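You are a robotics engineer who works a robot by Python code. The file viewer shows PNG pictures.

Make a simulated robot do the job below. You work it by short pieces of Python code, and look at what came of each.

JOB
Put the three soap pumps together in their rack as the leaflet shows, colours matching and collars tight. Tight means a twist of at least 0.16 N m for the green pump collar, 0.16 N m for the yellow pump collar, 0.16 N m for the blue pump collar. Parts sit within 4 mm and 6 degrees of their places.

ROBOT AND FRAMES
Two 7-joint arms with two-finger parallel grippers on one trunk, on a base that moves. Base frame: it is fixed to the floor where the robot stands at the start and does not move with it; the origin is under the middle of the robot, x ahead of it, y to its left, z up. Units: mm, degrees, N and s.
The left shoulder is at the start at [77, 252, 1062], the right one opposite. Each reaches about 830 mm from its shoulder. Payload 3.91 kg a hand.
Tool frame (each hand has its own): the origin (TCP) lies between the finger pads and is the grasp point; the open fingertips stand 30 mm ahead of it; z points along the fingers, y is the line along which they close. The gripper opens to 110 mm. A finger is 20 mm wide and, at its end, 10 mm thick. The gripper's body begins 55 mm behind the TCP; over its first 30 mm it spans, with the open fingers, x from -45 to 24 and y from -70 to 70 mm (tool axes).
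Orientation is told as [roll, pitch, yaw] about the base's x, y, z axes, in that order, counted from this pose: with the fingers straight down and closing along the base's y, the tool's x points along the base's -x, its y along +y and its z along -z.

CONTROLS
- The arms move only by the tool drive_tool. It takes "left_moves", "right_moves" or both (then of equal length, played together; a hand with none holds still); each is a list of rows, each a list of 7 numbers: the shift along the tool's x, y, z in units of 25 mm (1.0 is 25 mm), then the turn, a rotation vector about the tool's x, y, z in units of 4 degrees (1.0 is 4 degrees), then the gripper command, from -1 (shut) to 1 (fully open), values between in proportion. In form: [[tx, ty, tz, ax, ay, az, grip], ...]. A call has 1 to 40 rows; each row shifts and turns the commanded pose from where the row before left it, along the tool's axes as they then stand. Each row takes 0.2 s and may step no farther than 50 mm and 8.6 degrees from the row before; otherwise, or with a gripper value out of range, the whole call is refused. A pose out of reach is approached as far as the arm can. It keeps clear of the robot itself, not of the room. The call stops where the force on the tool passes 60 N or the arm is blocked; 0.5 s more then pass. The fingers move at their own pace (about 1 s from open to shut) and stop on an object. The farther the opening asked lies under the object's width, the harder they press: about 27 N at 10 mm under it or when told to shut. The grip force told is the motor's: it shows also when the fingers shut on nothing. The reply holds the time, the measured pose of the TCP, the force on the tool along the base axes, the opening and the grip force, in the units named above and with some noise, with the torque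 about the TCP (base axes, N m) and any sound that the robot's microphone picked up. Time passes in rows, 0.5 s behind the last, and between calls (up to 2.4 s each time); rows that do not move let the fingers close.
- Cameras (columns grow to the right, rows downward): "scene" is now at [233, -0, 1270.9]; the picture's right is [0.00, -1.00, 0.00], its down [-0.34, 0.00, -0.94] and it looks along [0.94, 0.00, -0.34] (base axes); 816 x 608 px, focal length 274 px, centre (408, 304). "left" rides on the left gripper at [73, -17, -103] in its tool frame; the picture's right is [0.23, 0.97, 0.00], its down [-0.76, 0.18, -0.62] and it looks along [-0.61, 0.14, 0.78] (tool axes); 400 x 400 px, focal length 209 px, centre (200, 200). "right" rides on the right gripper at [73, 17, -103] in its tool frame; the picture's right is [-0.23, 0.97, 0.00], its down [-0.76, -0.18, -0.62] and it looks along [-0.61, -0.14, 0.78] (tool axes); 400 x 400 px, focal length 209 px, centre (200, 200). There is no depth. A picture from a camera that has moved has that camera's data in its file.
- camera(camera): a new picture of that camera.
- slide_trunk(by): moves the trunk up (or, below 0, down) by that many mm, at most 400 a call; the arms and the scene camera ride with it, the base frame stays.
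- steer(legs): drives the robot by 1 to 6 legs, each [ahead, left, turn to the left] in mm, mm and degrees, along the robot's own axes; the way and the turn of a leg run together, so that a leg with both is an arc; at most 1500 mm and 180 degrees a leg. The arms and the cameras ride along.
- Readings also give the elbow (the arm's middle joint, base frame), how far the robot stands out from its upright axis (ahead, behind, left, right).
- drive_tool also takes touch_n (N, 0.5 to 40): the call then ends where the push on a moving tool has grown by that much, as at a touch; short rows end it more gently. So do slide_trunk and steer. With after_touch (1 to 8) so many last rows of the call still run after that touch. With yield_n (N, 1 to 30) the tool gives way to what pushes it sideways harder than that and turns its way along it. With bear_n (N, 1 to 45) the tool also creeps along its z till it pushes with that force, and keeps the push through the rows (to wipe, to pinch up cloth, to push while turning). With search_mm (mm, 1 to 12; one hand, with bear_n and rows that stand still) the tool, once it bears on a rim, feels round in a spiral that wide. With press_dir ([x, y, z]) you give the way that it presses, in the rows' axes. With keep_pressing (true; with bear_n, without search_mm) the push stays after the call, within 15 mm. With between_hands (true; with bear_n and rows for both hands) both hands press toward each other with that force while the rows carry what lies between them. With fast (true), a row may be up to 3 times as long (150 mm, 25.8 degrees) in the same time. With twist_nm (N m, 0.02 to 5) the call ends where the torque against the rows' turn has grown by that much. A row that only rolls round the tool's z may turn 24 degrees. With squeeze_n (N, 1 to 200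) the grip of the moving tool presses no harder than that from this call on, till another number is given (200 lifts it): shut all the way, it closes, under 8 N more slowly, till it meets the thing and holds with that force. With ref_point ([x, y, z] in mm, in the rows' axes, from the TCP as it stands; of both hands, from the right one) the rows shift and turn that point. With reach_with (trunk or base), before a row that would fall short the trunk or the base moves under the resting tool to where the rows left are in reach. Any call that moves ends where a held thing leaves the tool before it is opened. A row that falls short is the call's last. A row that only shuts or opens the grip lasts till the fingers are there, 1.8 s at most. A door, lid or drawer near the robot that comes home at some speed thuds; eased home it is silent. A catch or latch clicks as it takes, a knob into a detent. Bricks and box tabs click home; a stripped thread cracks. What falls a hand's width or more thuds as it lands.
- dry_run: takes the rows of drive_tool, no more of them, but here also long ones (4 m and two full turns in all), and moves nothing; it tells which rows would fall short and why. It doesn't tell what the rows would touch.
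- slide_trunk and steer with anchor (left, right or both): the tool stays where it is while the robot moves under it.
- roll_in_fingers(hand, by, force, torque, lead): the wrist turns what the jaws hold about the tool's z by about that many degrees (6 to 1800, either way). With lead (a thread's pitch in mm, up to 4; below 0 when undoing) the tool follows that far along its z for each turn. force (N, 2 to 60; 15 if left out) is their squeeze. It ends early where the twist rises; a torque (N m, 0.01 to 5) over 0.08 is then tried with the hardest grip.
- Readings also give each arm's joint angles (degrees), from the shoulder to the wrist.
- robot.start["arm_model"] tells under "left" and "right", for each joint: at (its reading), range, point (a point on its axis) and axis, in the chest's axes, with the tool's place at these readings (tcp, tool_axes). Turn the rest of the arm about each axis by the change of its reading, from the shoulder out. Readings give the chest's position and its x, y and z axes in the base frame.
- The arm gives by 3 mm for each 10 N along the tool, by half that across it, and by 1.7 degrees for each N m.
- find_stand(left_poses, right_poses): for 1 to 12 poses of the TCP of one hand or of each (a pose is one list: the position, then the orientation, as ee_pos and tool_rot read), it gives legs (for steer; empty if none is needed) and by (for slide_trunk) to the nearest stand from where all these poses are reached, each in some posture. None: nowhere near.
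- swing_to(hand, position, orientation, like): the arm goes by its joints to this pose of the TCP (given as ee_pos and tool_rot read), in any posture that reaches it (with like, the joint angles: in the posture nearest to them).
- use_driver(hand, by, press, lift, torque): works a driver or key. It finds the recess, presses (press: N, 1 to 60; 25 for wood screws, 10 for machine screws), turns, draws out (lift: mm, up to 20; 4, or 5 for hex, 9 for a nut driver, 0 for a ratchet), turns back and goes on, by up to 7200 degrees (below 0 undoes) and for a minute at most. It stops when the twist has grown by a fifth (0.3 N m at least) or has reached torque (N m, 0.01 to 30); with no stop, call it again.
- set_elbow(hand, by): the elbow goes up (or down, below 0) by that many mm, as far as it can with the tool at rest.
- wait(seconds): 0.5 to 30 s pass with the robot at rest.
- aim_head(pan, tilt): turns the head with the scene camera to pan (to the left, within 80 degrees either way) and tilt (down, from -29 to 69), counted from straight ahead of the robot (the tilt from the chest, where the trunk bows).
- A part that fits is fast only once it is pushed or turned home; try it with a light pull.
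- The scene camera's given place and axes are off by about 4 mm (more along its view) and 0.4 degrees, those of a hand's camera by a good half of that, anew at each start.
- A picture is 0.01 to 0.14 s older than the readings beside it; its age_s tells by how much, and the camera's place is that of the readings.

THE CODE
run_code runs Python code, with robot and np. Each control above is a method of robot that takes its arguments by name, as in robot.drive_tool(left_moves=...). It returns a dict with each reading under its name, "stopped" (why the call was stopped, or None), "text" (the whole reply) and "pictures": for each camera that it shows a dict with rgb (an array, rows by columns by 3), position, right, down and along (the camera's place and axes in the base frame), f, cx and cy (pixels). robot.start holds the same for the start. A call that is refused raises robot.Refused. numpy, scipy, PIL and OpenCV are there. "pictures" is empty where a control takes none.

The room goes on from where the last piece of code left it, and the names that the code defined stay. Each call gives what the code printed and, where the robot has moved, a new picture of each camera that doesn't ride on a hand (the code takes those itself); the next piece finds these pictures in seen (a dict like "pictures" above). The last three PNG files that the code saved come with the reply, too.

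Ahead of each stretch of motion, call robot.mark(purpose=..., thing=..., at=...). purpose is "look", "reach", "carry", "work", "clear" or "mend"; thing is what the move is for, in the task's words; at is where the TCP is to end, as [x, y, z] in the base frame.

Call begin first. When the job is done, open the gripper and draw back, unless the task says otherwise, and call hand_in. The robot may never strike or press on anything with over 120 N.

Request:
begin()

```text
The code runs in /workdir/runs/start0.
time: 0.0
left_ee_pos: [439.6, 234.4, 1110.3]
left_tool_rot: [0.0, 0.0, -0.1]
left_contact_force: [0.9, 0.5, 0.0]
left_torque: [0.0, 0.0, -0.01]
left_width: 109.9
left_grasp_force: 0.0
left_joint angles: [143.3, 46.6, -73.8, 105.6, 114.5, -115.2, 66.7]
left_elbow: [307.1, 474.1, 1159.6]
right_ee_pos: [348.7, -109.8, 1175.6]
right_tool_rot: [0.0, 0.0, -0.1]
right_contact_force: [0.8, -0.5, 0.1]
right_torque: [0.0, 0.0, 0.04]
right_width: 110.0
right_grasp_force: 0.1
right_joint angles: [150.2, 27.3, -65.1, 106.5, 128.2, -115.2, 93.8]
right_elbow: [343.3, -382.0, 1220.4]
trunk travel left (down, up): [-325.0, 189.0]
robot x, y, heading: [1.1, -2.8, -0.1]
stands out: [489.0, 311.0, 547.0, 452.0]
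chest position: [60.0, 0.2, 1072.6]
chest axes: [[0.8457, 0.0, -0.5337], [0.0, 1.0, 0.0], [0.5337, 0.0, 0.8457]]
head pan, tilt: [0.0, 20.1]
at 0 s; pictures: scene
```

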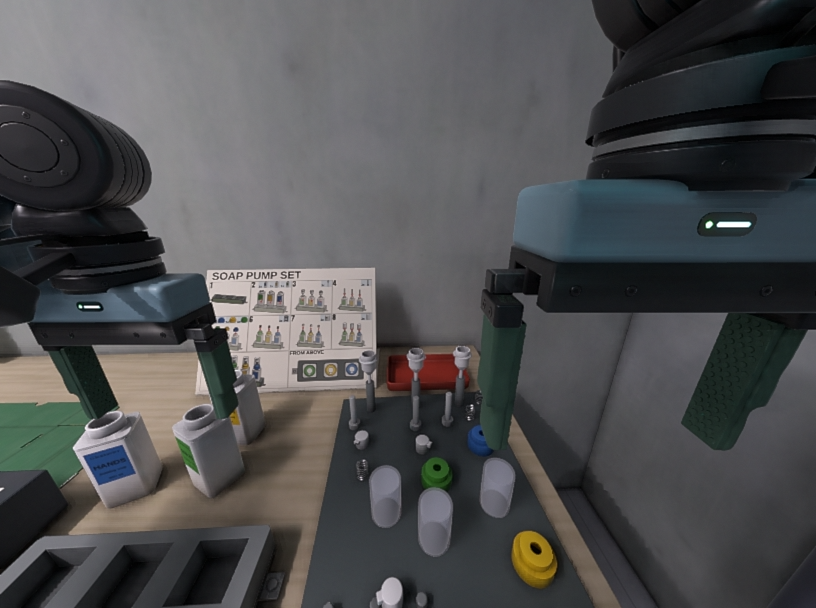

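```python
from PIL import Image
import json
print(robot.start.keys())
print(robot.start['arm_model'])
P={}
for c in ['scene','left','right']:
    r=robot.camera(camera=c)
    p=r['pictures'][c]; P[c]=p
    print(c,{k:v for k,v in p.items() if k!='rgb'})
im=Image.fromarray(P['scene']['rgb']).crop((180,255,400,405)).resize((1320,900),Image.LANCZOS); im.save('a.png')
Image.fromarray(P['left']['rgb']).resize((1000,1000),Image.LANCZOS).save('b.png')
Image.fromarray(P['right']['rgb']).resize((1000,1000),Image.LANCZOS).save('c.png')
```

```text
dict_keys(['stopped', 'text', 'time', 'left_ee_pos', 'left_tool_rot', 'left_contact_force', 'left_torque', 'left_width', 'left_grasp_force', 'left_joint angles', 'left_elbow', 'right_ee_pos', 'right_tool_rot', 'right_contact_force', 'right_torque', 'right_width', 'right_grasp_force', 'right_joint angles', 'right_elbow', 'trunk travel left (down, up)', 'robot x, y, heading', 'stands out', 'chest position', 'chest axes', 'head pan, tilt', 'pictures', 'arm_model'])
{'left': {'at': [143.31, 46.57, -73.85, 105.57, 114.47, -115.17, 66.65], 'range': [[-66.0, 170.0], [-23.0, 147.0], [-147.0, 147.0], [2.0, 144.0], [-164.0, 164.0], [-115.0, 115.0], [-172.0, 172.0]], 'point': [[20.0, 182.0, 0.0], [20.0, 252.0, 0.0], [61.0, 324.5, 55.0], [162.5, 473.9, 205.2], [183.5, 407.8, 281.2], [199.4, 234.2, 396.2], [228.8, 234.2, 349.7]], 'axis': [[0.0, -1.0, 0.0], [-0.8018, 0.0, 0.5975], [-0.4108, -0.7262, -0.5512], [0.8909, -0.1913, -0.4119], [-0.0763, 0.831, -0.551], [-0.7765, -0.3962, -0.49], [-0.5336, 0.0, 0.8457]], 'slides': [False, False, False, False, False, False, False], 'tcp': [300.8, 234.3, 235.6], 'tool_axes': [[-0.8457, 0.0001, -0.5336], [0.0001, 1.0, 0.0001], [0.5336, 0.0, -0.8457]]}, 'right': {'at': [150.17, 27.35, -65.08, 106.54, 128.19, -115.16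, 93.84], 'range': [[-66.0, 170.0], [-23.0, 147.0], [-147.0, 147.0], [2.0, 144.0], [-164.0, 164.0], [-115.0, 115.0], [-172.0, 172.0]], 'point': [[20.0, -182.0, 0.0], [20.0, -252.0, 0.0], [64.1, -297.9, 76.9], [162.3, -380.7, 273.6], [146.4, -298.3, 332.9], [88.4, -109.6, 401.4], [117.8, -109.6, 354.9]], 'axis': [[0.0, -1.0, 0.0], [0.8675, 0.0, -0.4974], [0.4418, -0.4594, 0.7706], [-0.883, -0.3743, 0.2832], [-0.2775, 0.903, 0.328], [0.8434, 0.0656, 0.5332], [0.5343, 0.0004, -0.8453]], 'slides': [False, False, False, False, False, False, False], 'tcp': [189.9, -109.6, 240.8], 'tool_axes': [[-0.8453, 0.0014, -0.5343], [0.001, 1.0, 0.0011], [0.5343, 0.0004, -0.8453]]}}
scene {'position': array([ 233. ,   -0. , 1270.9]), 'right': array([ 0., -1.,  0.]), 'down': array([-0.3438,  0.    , -0.939 ]), 'along': array([ 0.939 ,  0.    , -0.3438]), 'f': 273.5, 'cx': 408.0, 'cy': 304.0, 'age_s': 0.102}
left {'position': array([ 365.8,  216.8, 1213.9]), 'right': array([-0.2279,  0.9737,  0.0014]), 'down': array([0.7618, 0.1774, 0.623 ]), 'along': array([ 0.6064,  0.1431, -0.7822]), 'f': 208.8, 'cx': 200.0, 'cy': 200.0, 'age_s': 0.103}
right {'position': array([ 276.3,  -93.1, 1278.2]), 'right': array([ 2.294e-01,  9.733e-01, -9.000e-04]), 'down': array([ 0.7614, -0.1789,  0.6233]), 'along': array([ 0.6064, -0.1437, -0.782 ]), 'f': 208.8, 'cx': 200.0, 'cy': 200.0, 'age_s': 0.117}
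at 0 s; pictures: a.png, b.png, c.png
```

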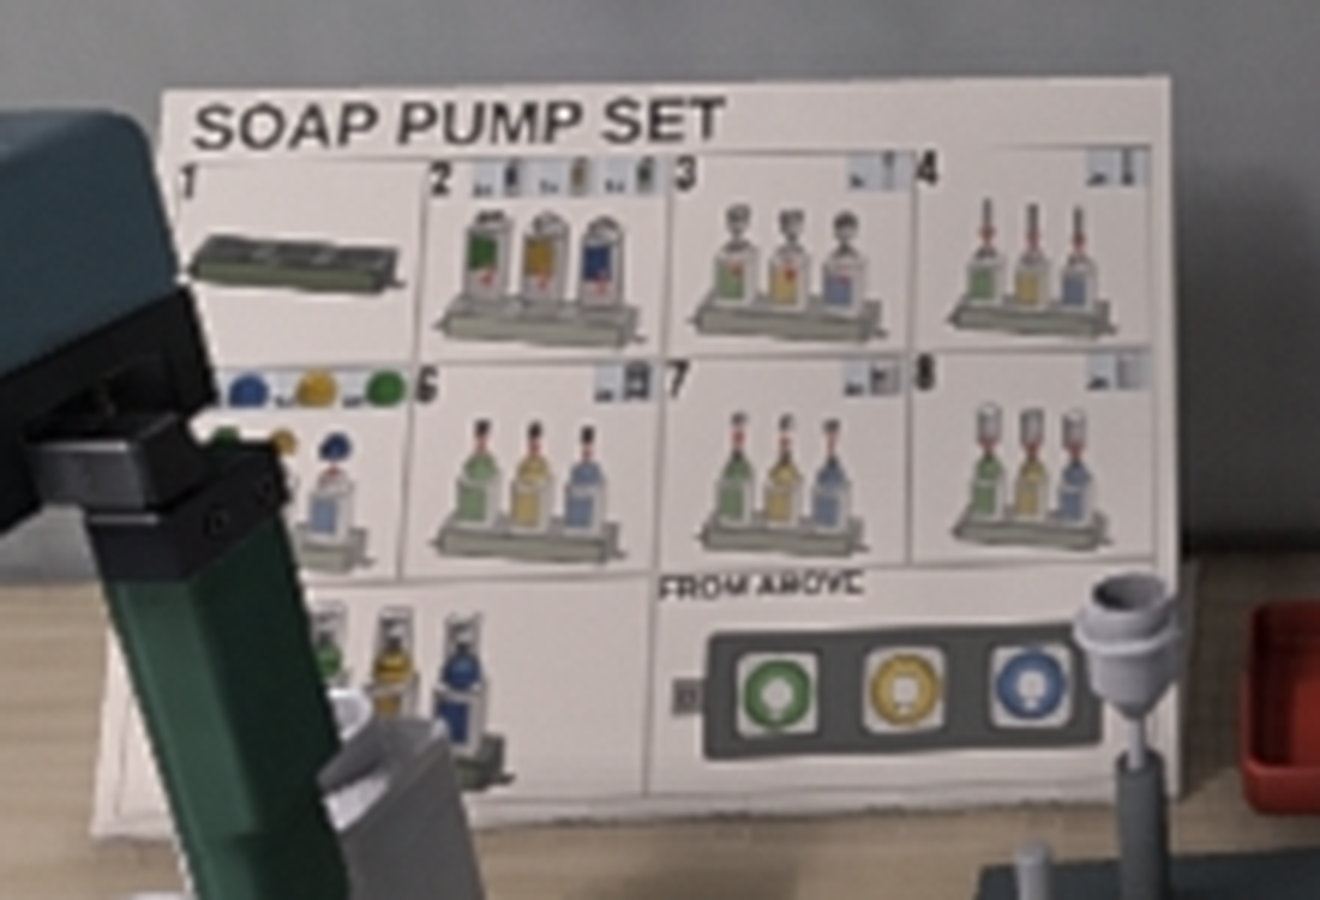

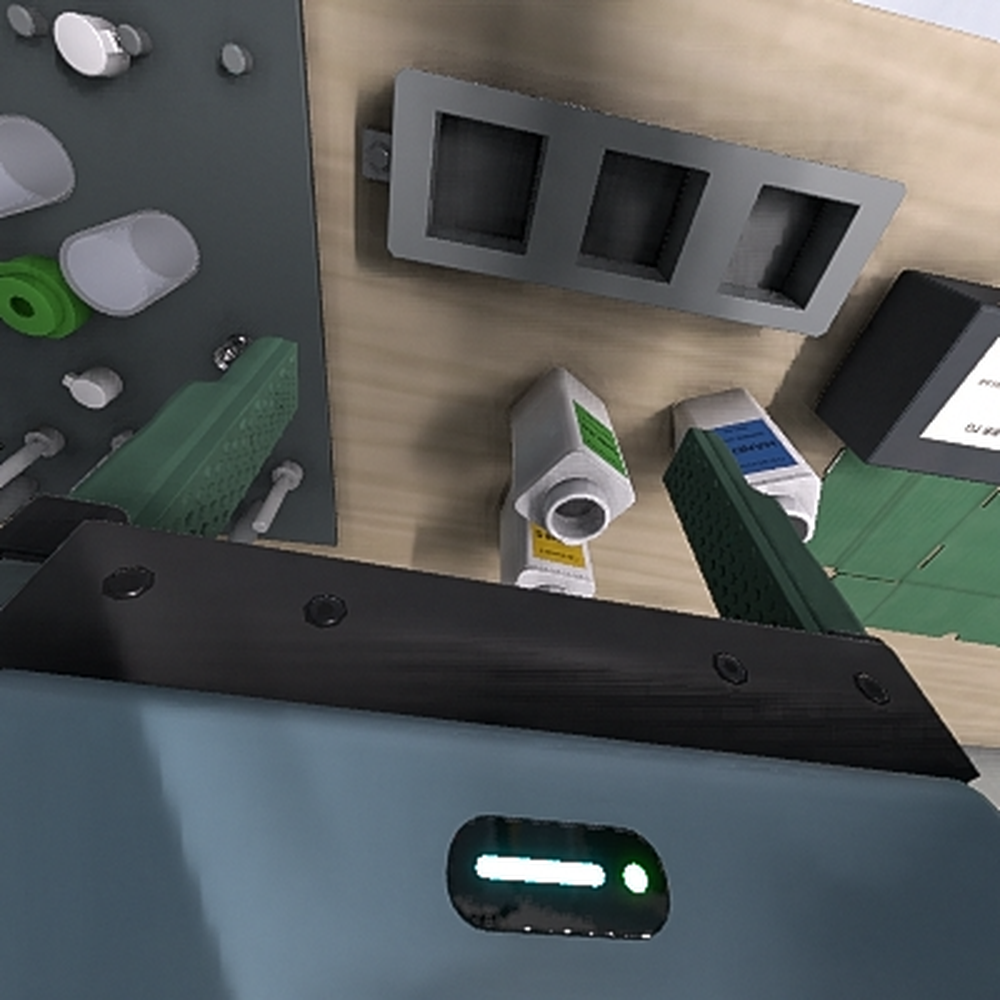

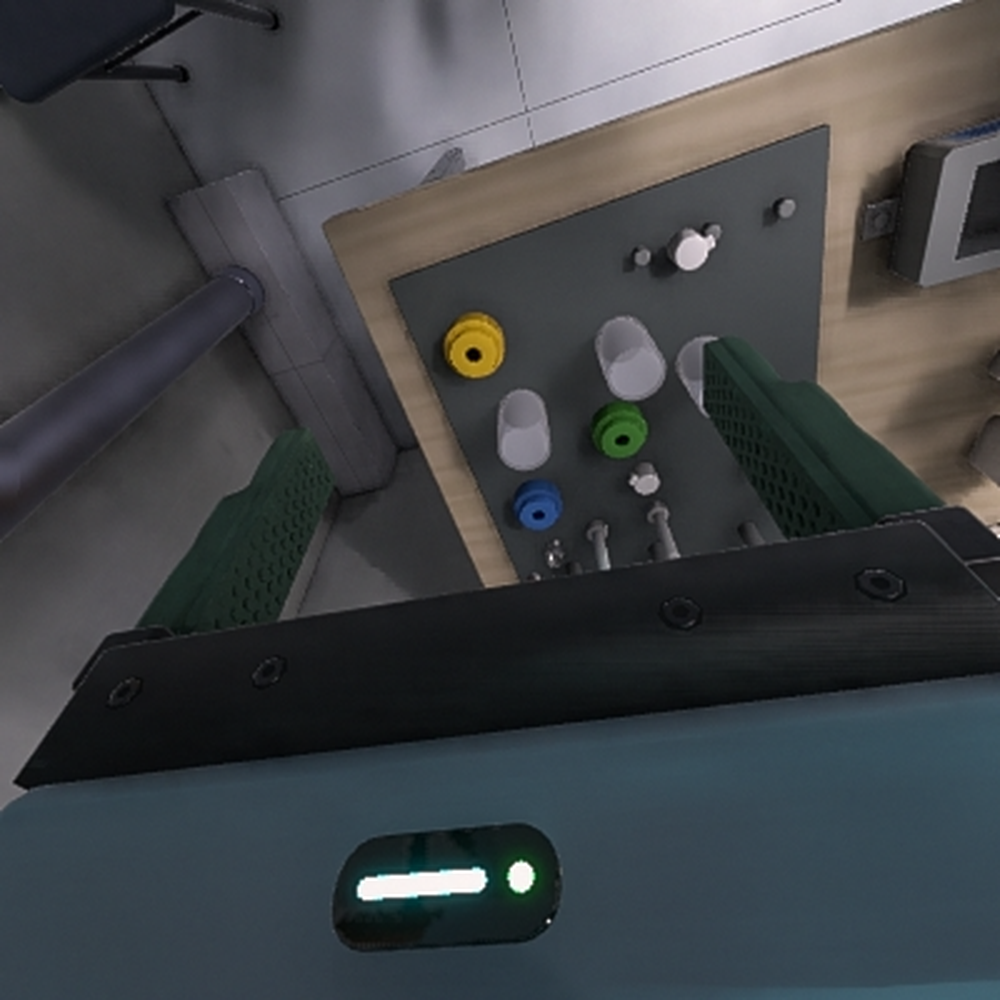

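```python
def avg(c,n=6):
    ims=[]
    for i in range(n):
        p=robot.camera(camera=c)['pictures'][c]; ims.append(p['rgb'].astype(float))
    p=dict(p); p['rgb']=np.clip(np.mean(ims,0),0,255).astype(np.uint8); return p
S0=avg('scene',10); L0=avg('left'); R0=avg('right')
def crop(p,box,s,name,gain=1):
    im=Image.fromarray(np.clip(p['rgb']*float(gain),0,255).astype(np.uint8)).crop(box); im=im.resize((int(im.width*s),int(im.height*s)),Image.BICUBIC); im.save(name)
crop(S0,(195,260,385,400),7,'a.png')
robot.mark(purpose='look',thing='parts on the table',at=[439.6,234.4,1110.3])
r=robot.aim_head(pan=8,tilt=50)
print(r['text'])
S1=avg('scene',10)
print({k:v for k,v in S1.items() if k!='rgb'})
crop(S1,(0,0,816,608),2,'b.png')
```

```text
time: 1.1
left_ee_pos: [439.6, 234.4, 1110.3]
left_tool_rot: [0.0, 0.0, -0.1]
left_contact_force: [0.1, 0.2, 0.2]
left_torque: [0.0, 0.0, 0.01]
left_width: 109.9
left_grasp_force: 0.0
left_joint angles: [143.3, 46.6, -73.8, 105.6, 114.5, -115.2, 66.7]
left_elbow: [307.1, 474.1, 1159.6]
right_ee_pos: [348.7, -109.8, 1175.6]
right_tool_rot: [0.0, 0.0, -0.1]
right_contact_force: [-0.4, -0.2, -0.1]
right_torque: [0.0, -0.01, 0.01]
right_width: 110.0
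right_grasp_force: 0.0
right_joint angles: [150.2, 27.3, -65.1, 106.5, 128.2, -115.2, 93.8]
right_elbow: [343.3, -382.0, 1220.4]
trunk travel left (down, up): [-325.0, 189.0]
robot x, y, heading: [1.1, -2.8, -0.1]
stands out: [489.0, 311.0, 547.0, 452.0]
chest position: [60.0, 0.2, 1072.6]
chest axes: [[0.8457, 0.0, -0.5337], [0.0, 1.0, 0.0], [0.5337, 0.0, 0.8457]]
head pan, tilt: [1.8, 26.7]
cut short: leg 1
{'position': array([ 231.4,    3. , 1260.1]), 'right': array([ 0.0317, -0.9995,  0.    ]), 'down': array([-0.4498, -0.0143, -0.893 ]), 'along': array([ 0.8925,  0.0284, -0.4501]), 'f': 273.5, 'cx': 408.0, 'cy': 304.0, 'age_s': 0.112}
at 1 s; pictures: scene, a.png, b.png
```

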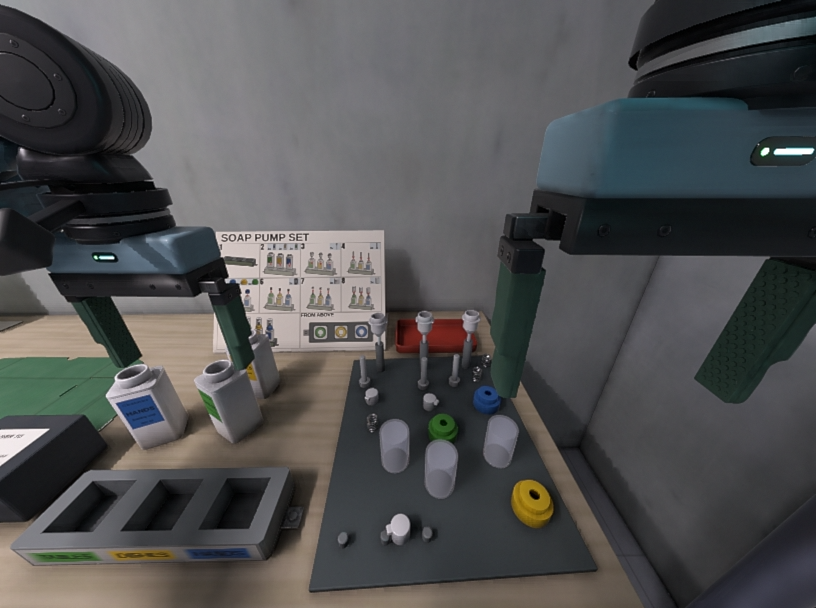

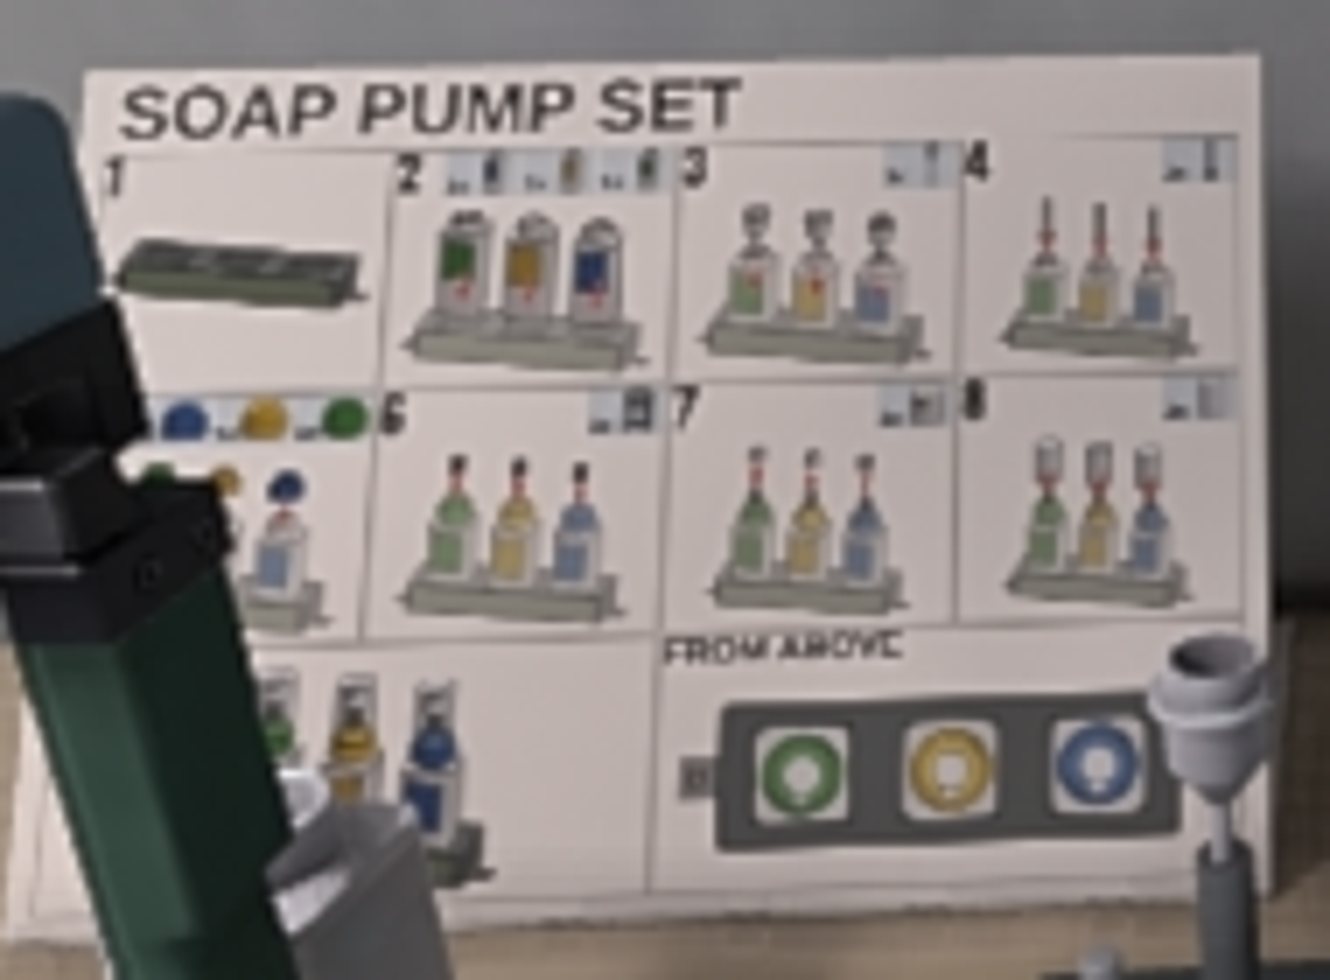

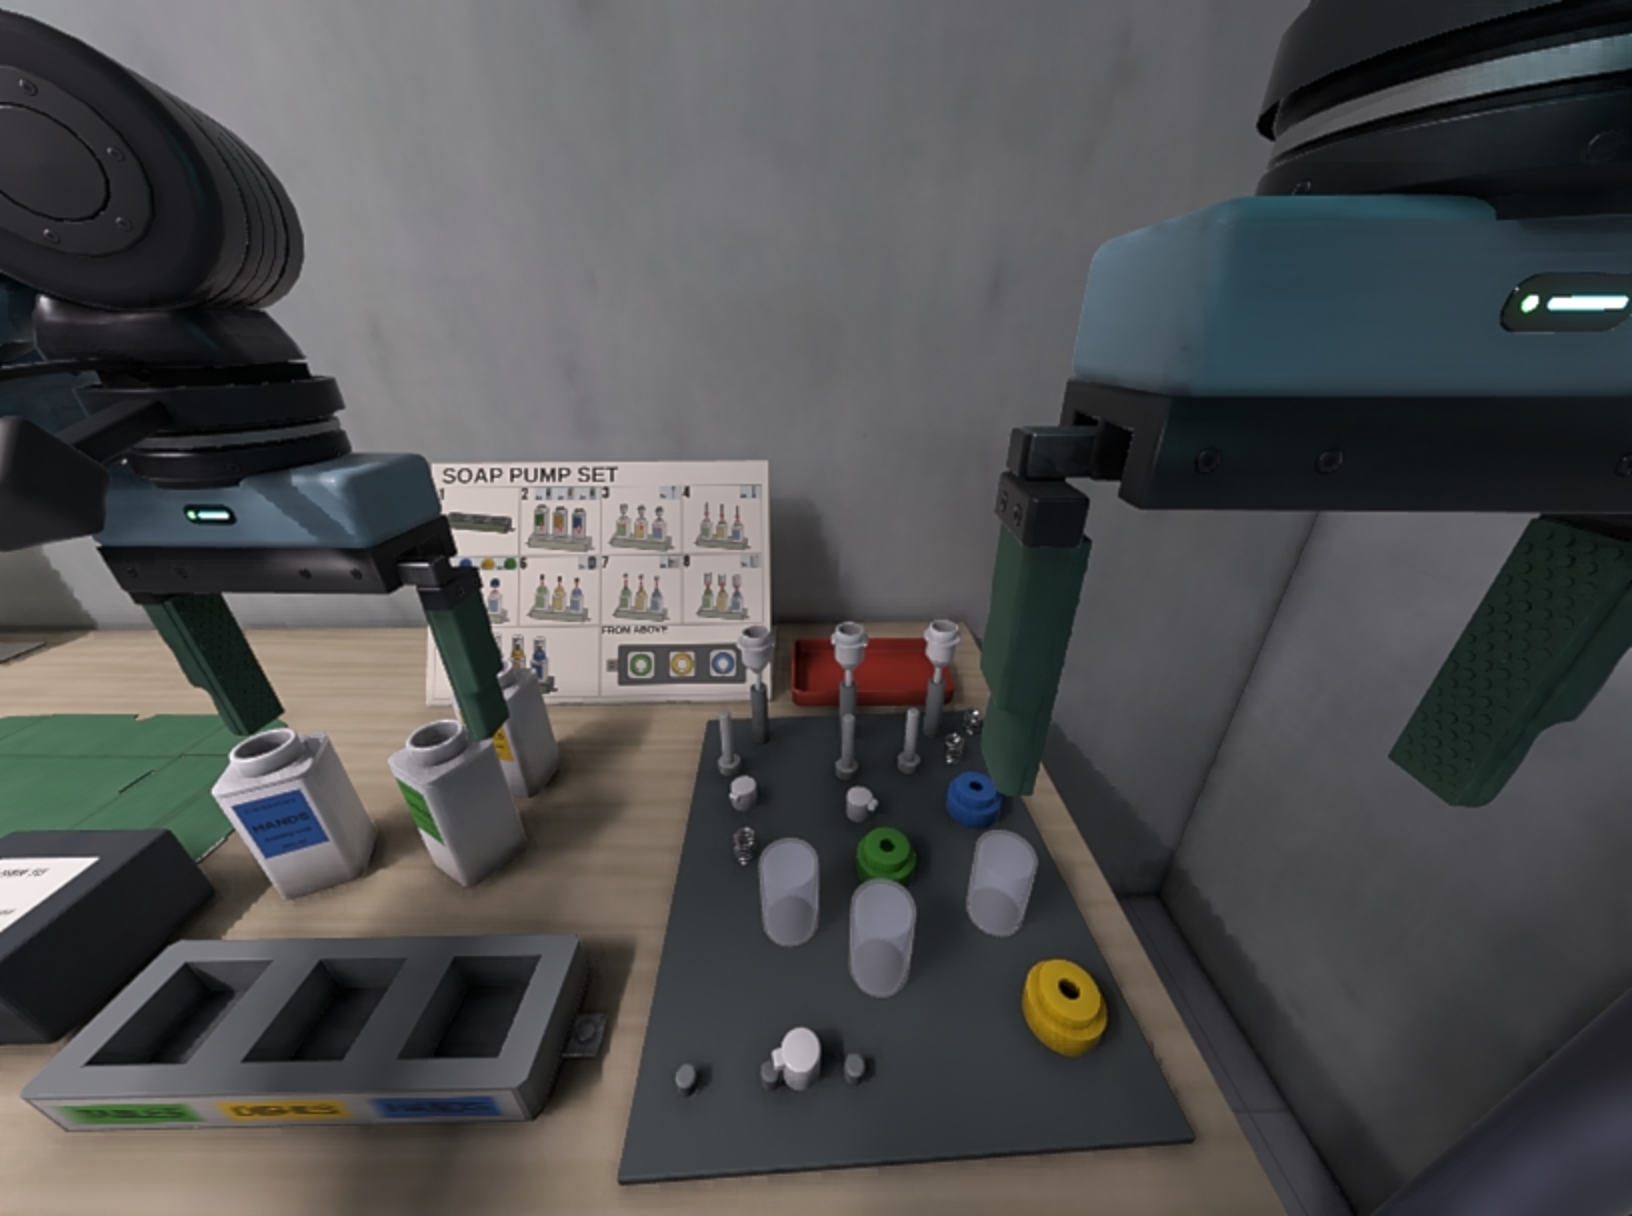

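```python
from PIL import ImageDraw
def gcrop(p,box,s,name,gain=1,step=10,gamma=1.0):
    a=np.clip(p['rgb']*float(gain),0,255)
    a=255*(a/255)**gamma
    im=Image.fromarray(a.astype(np.uint8)).crop(box); im=im.resize((int(im.width*s),int(im.height*s)),Image.BICUBIC)
    d=ImageDraw.Draw(im)
    for u in range((box[0]//step+1)*step,box[2],step):
        x=(u-box[0])*s; d.line([(x,0),(x,8)],fill=(255,255,0)); d.text((x+2,8),str(u),fill=(255,255,0))
    for v in range((box[1]//step+1)*step,box[3],step):
        y=(v-box[1])*s; d.line([(0,y),(8,y)],fill=(255,255,0)); d.text((10,y-5),str(v),fill=(255,255,0))
    if name: im.save(name)
    return im
gcrop(S1,(345,300,525,450),8,'a.png',gamma=0.8)
gcrop(S1,(325,410,565,560),6,'b.png',gamma=0.8)
gcrop(S1,(0,320,320,580),4.5,'c.png',gamma=0.8,step=20)
```

```text
at 1 s; pictures: a.png, b.png, c.png
```

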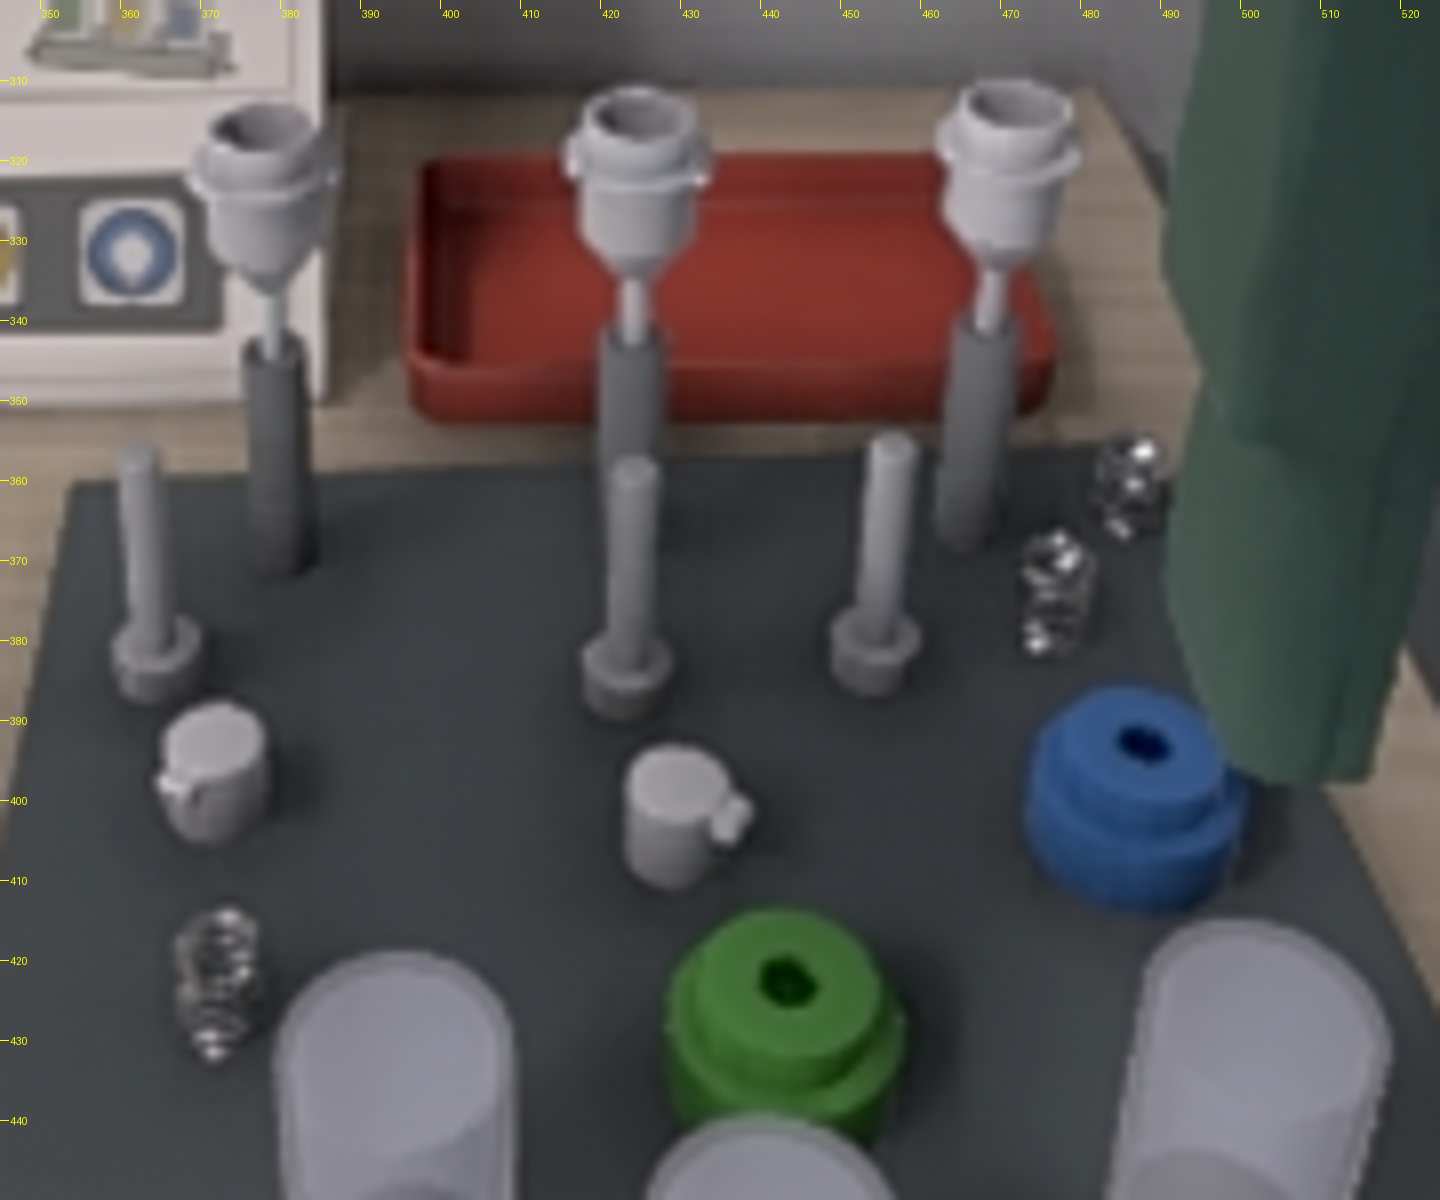

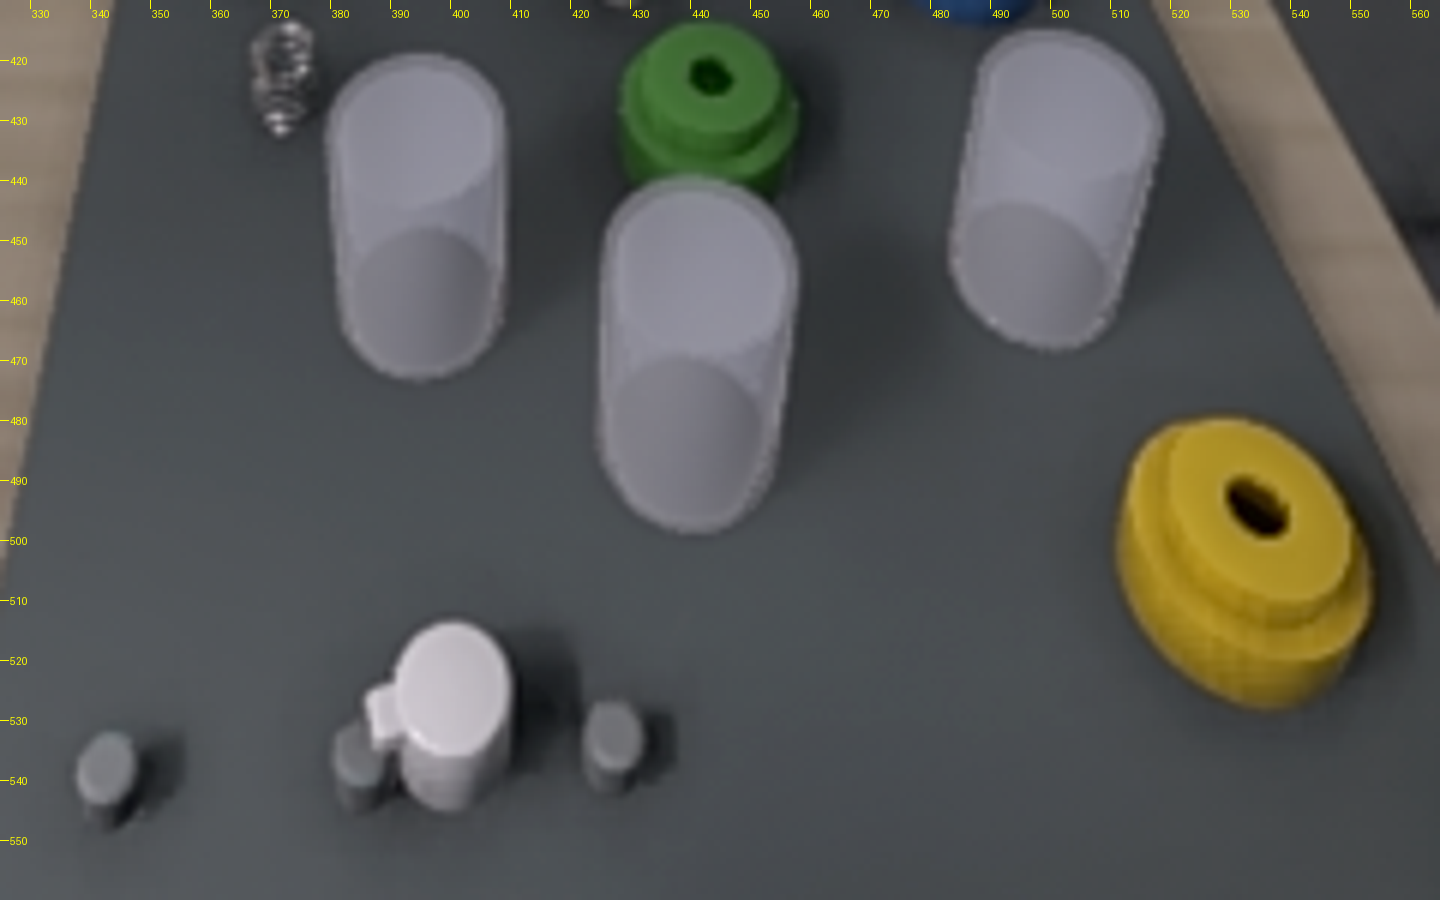

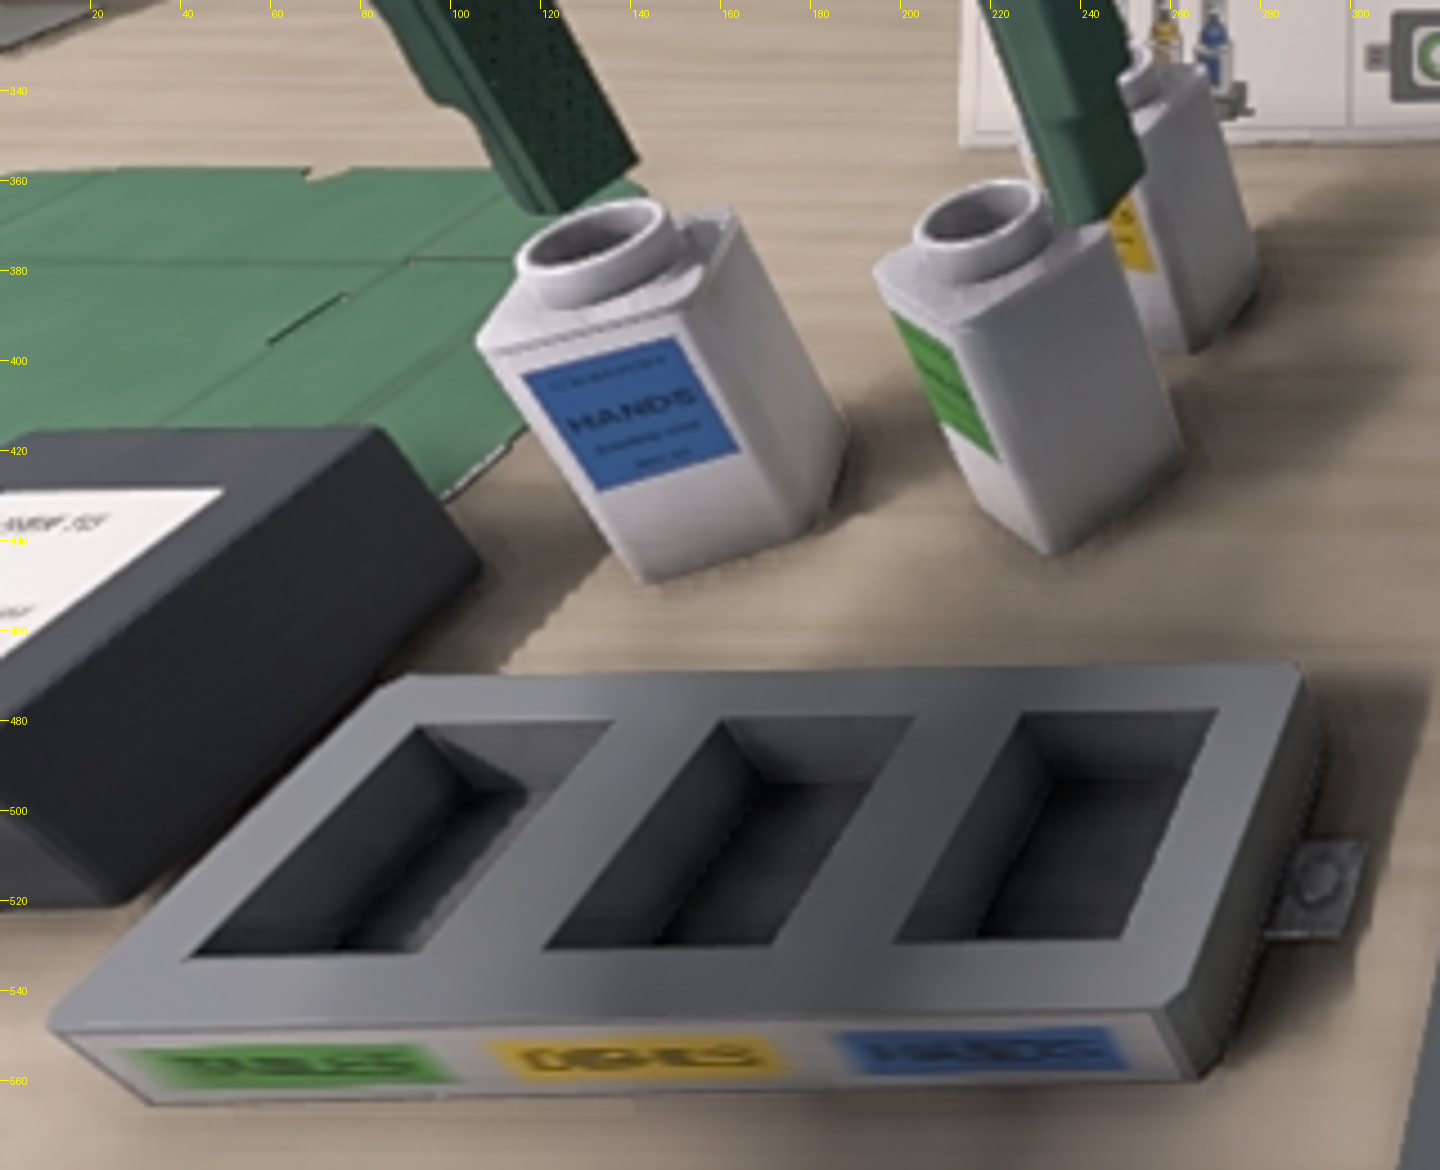

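```python
gcrop(L0,(130,10,380,260),6,'a.png',gamma=0.8)
gcrop(R0,(140,40,400,250),6,'b.png',gamma=0.8)
gcrop(L0,(0,0,150,230),6,'c.png',gamma=0.8)
```

```text
at 1 s; pictures: a.png, b.png, c.png
```

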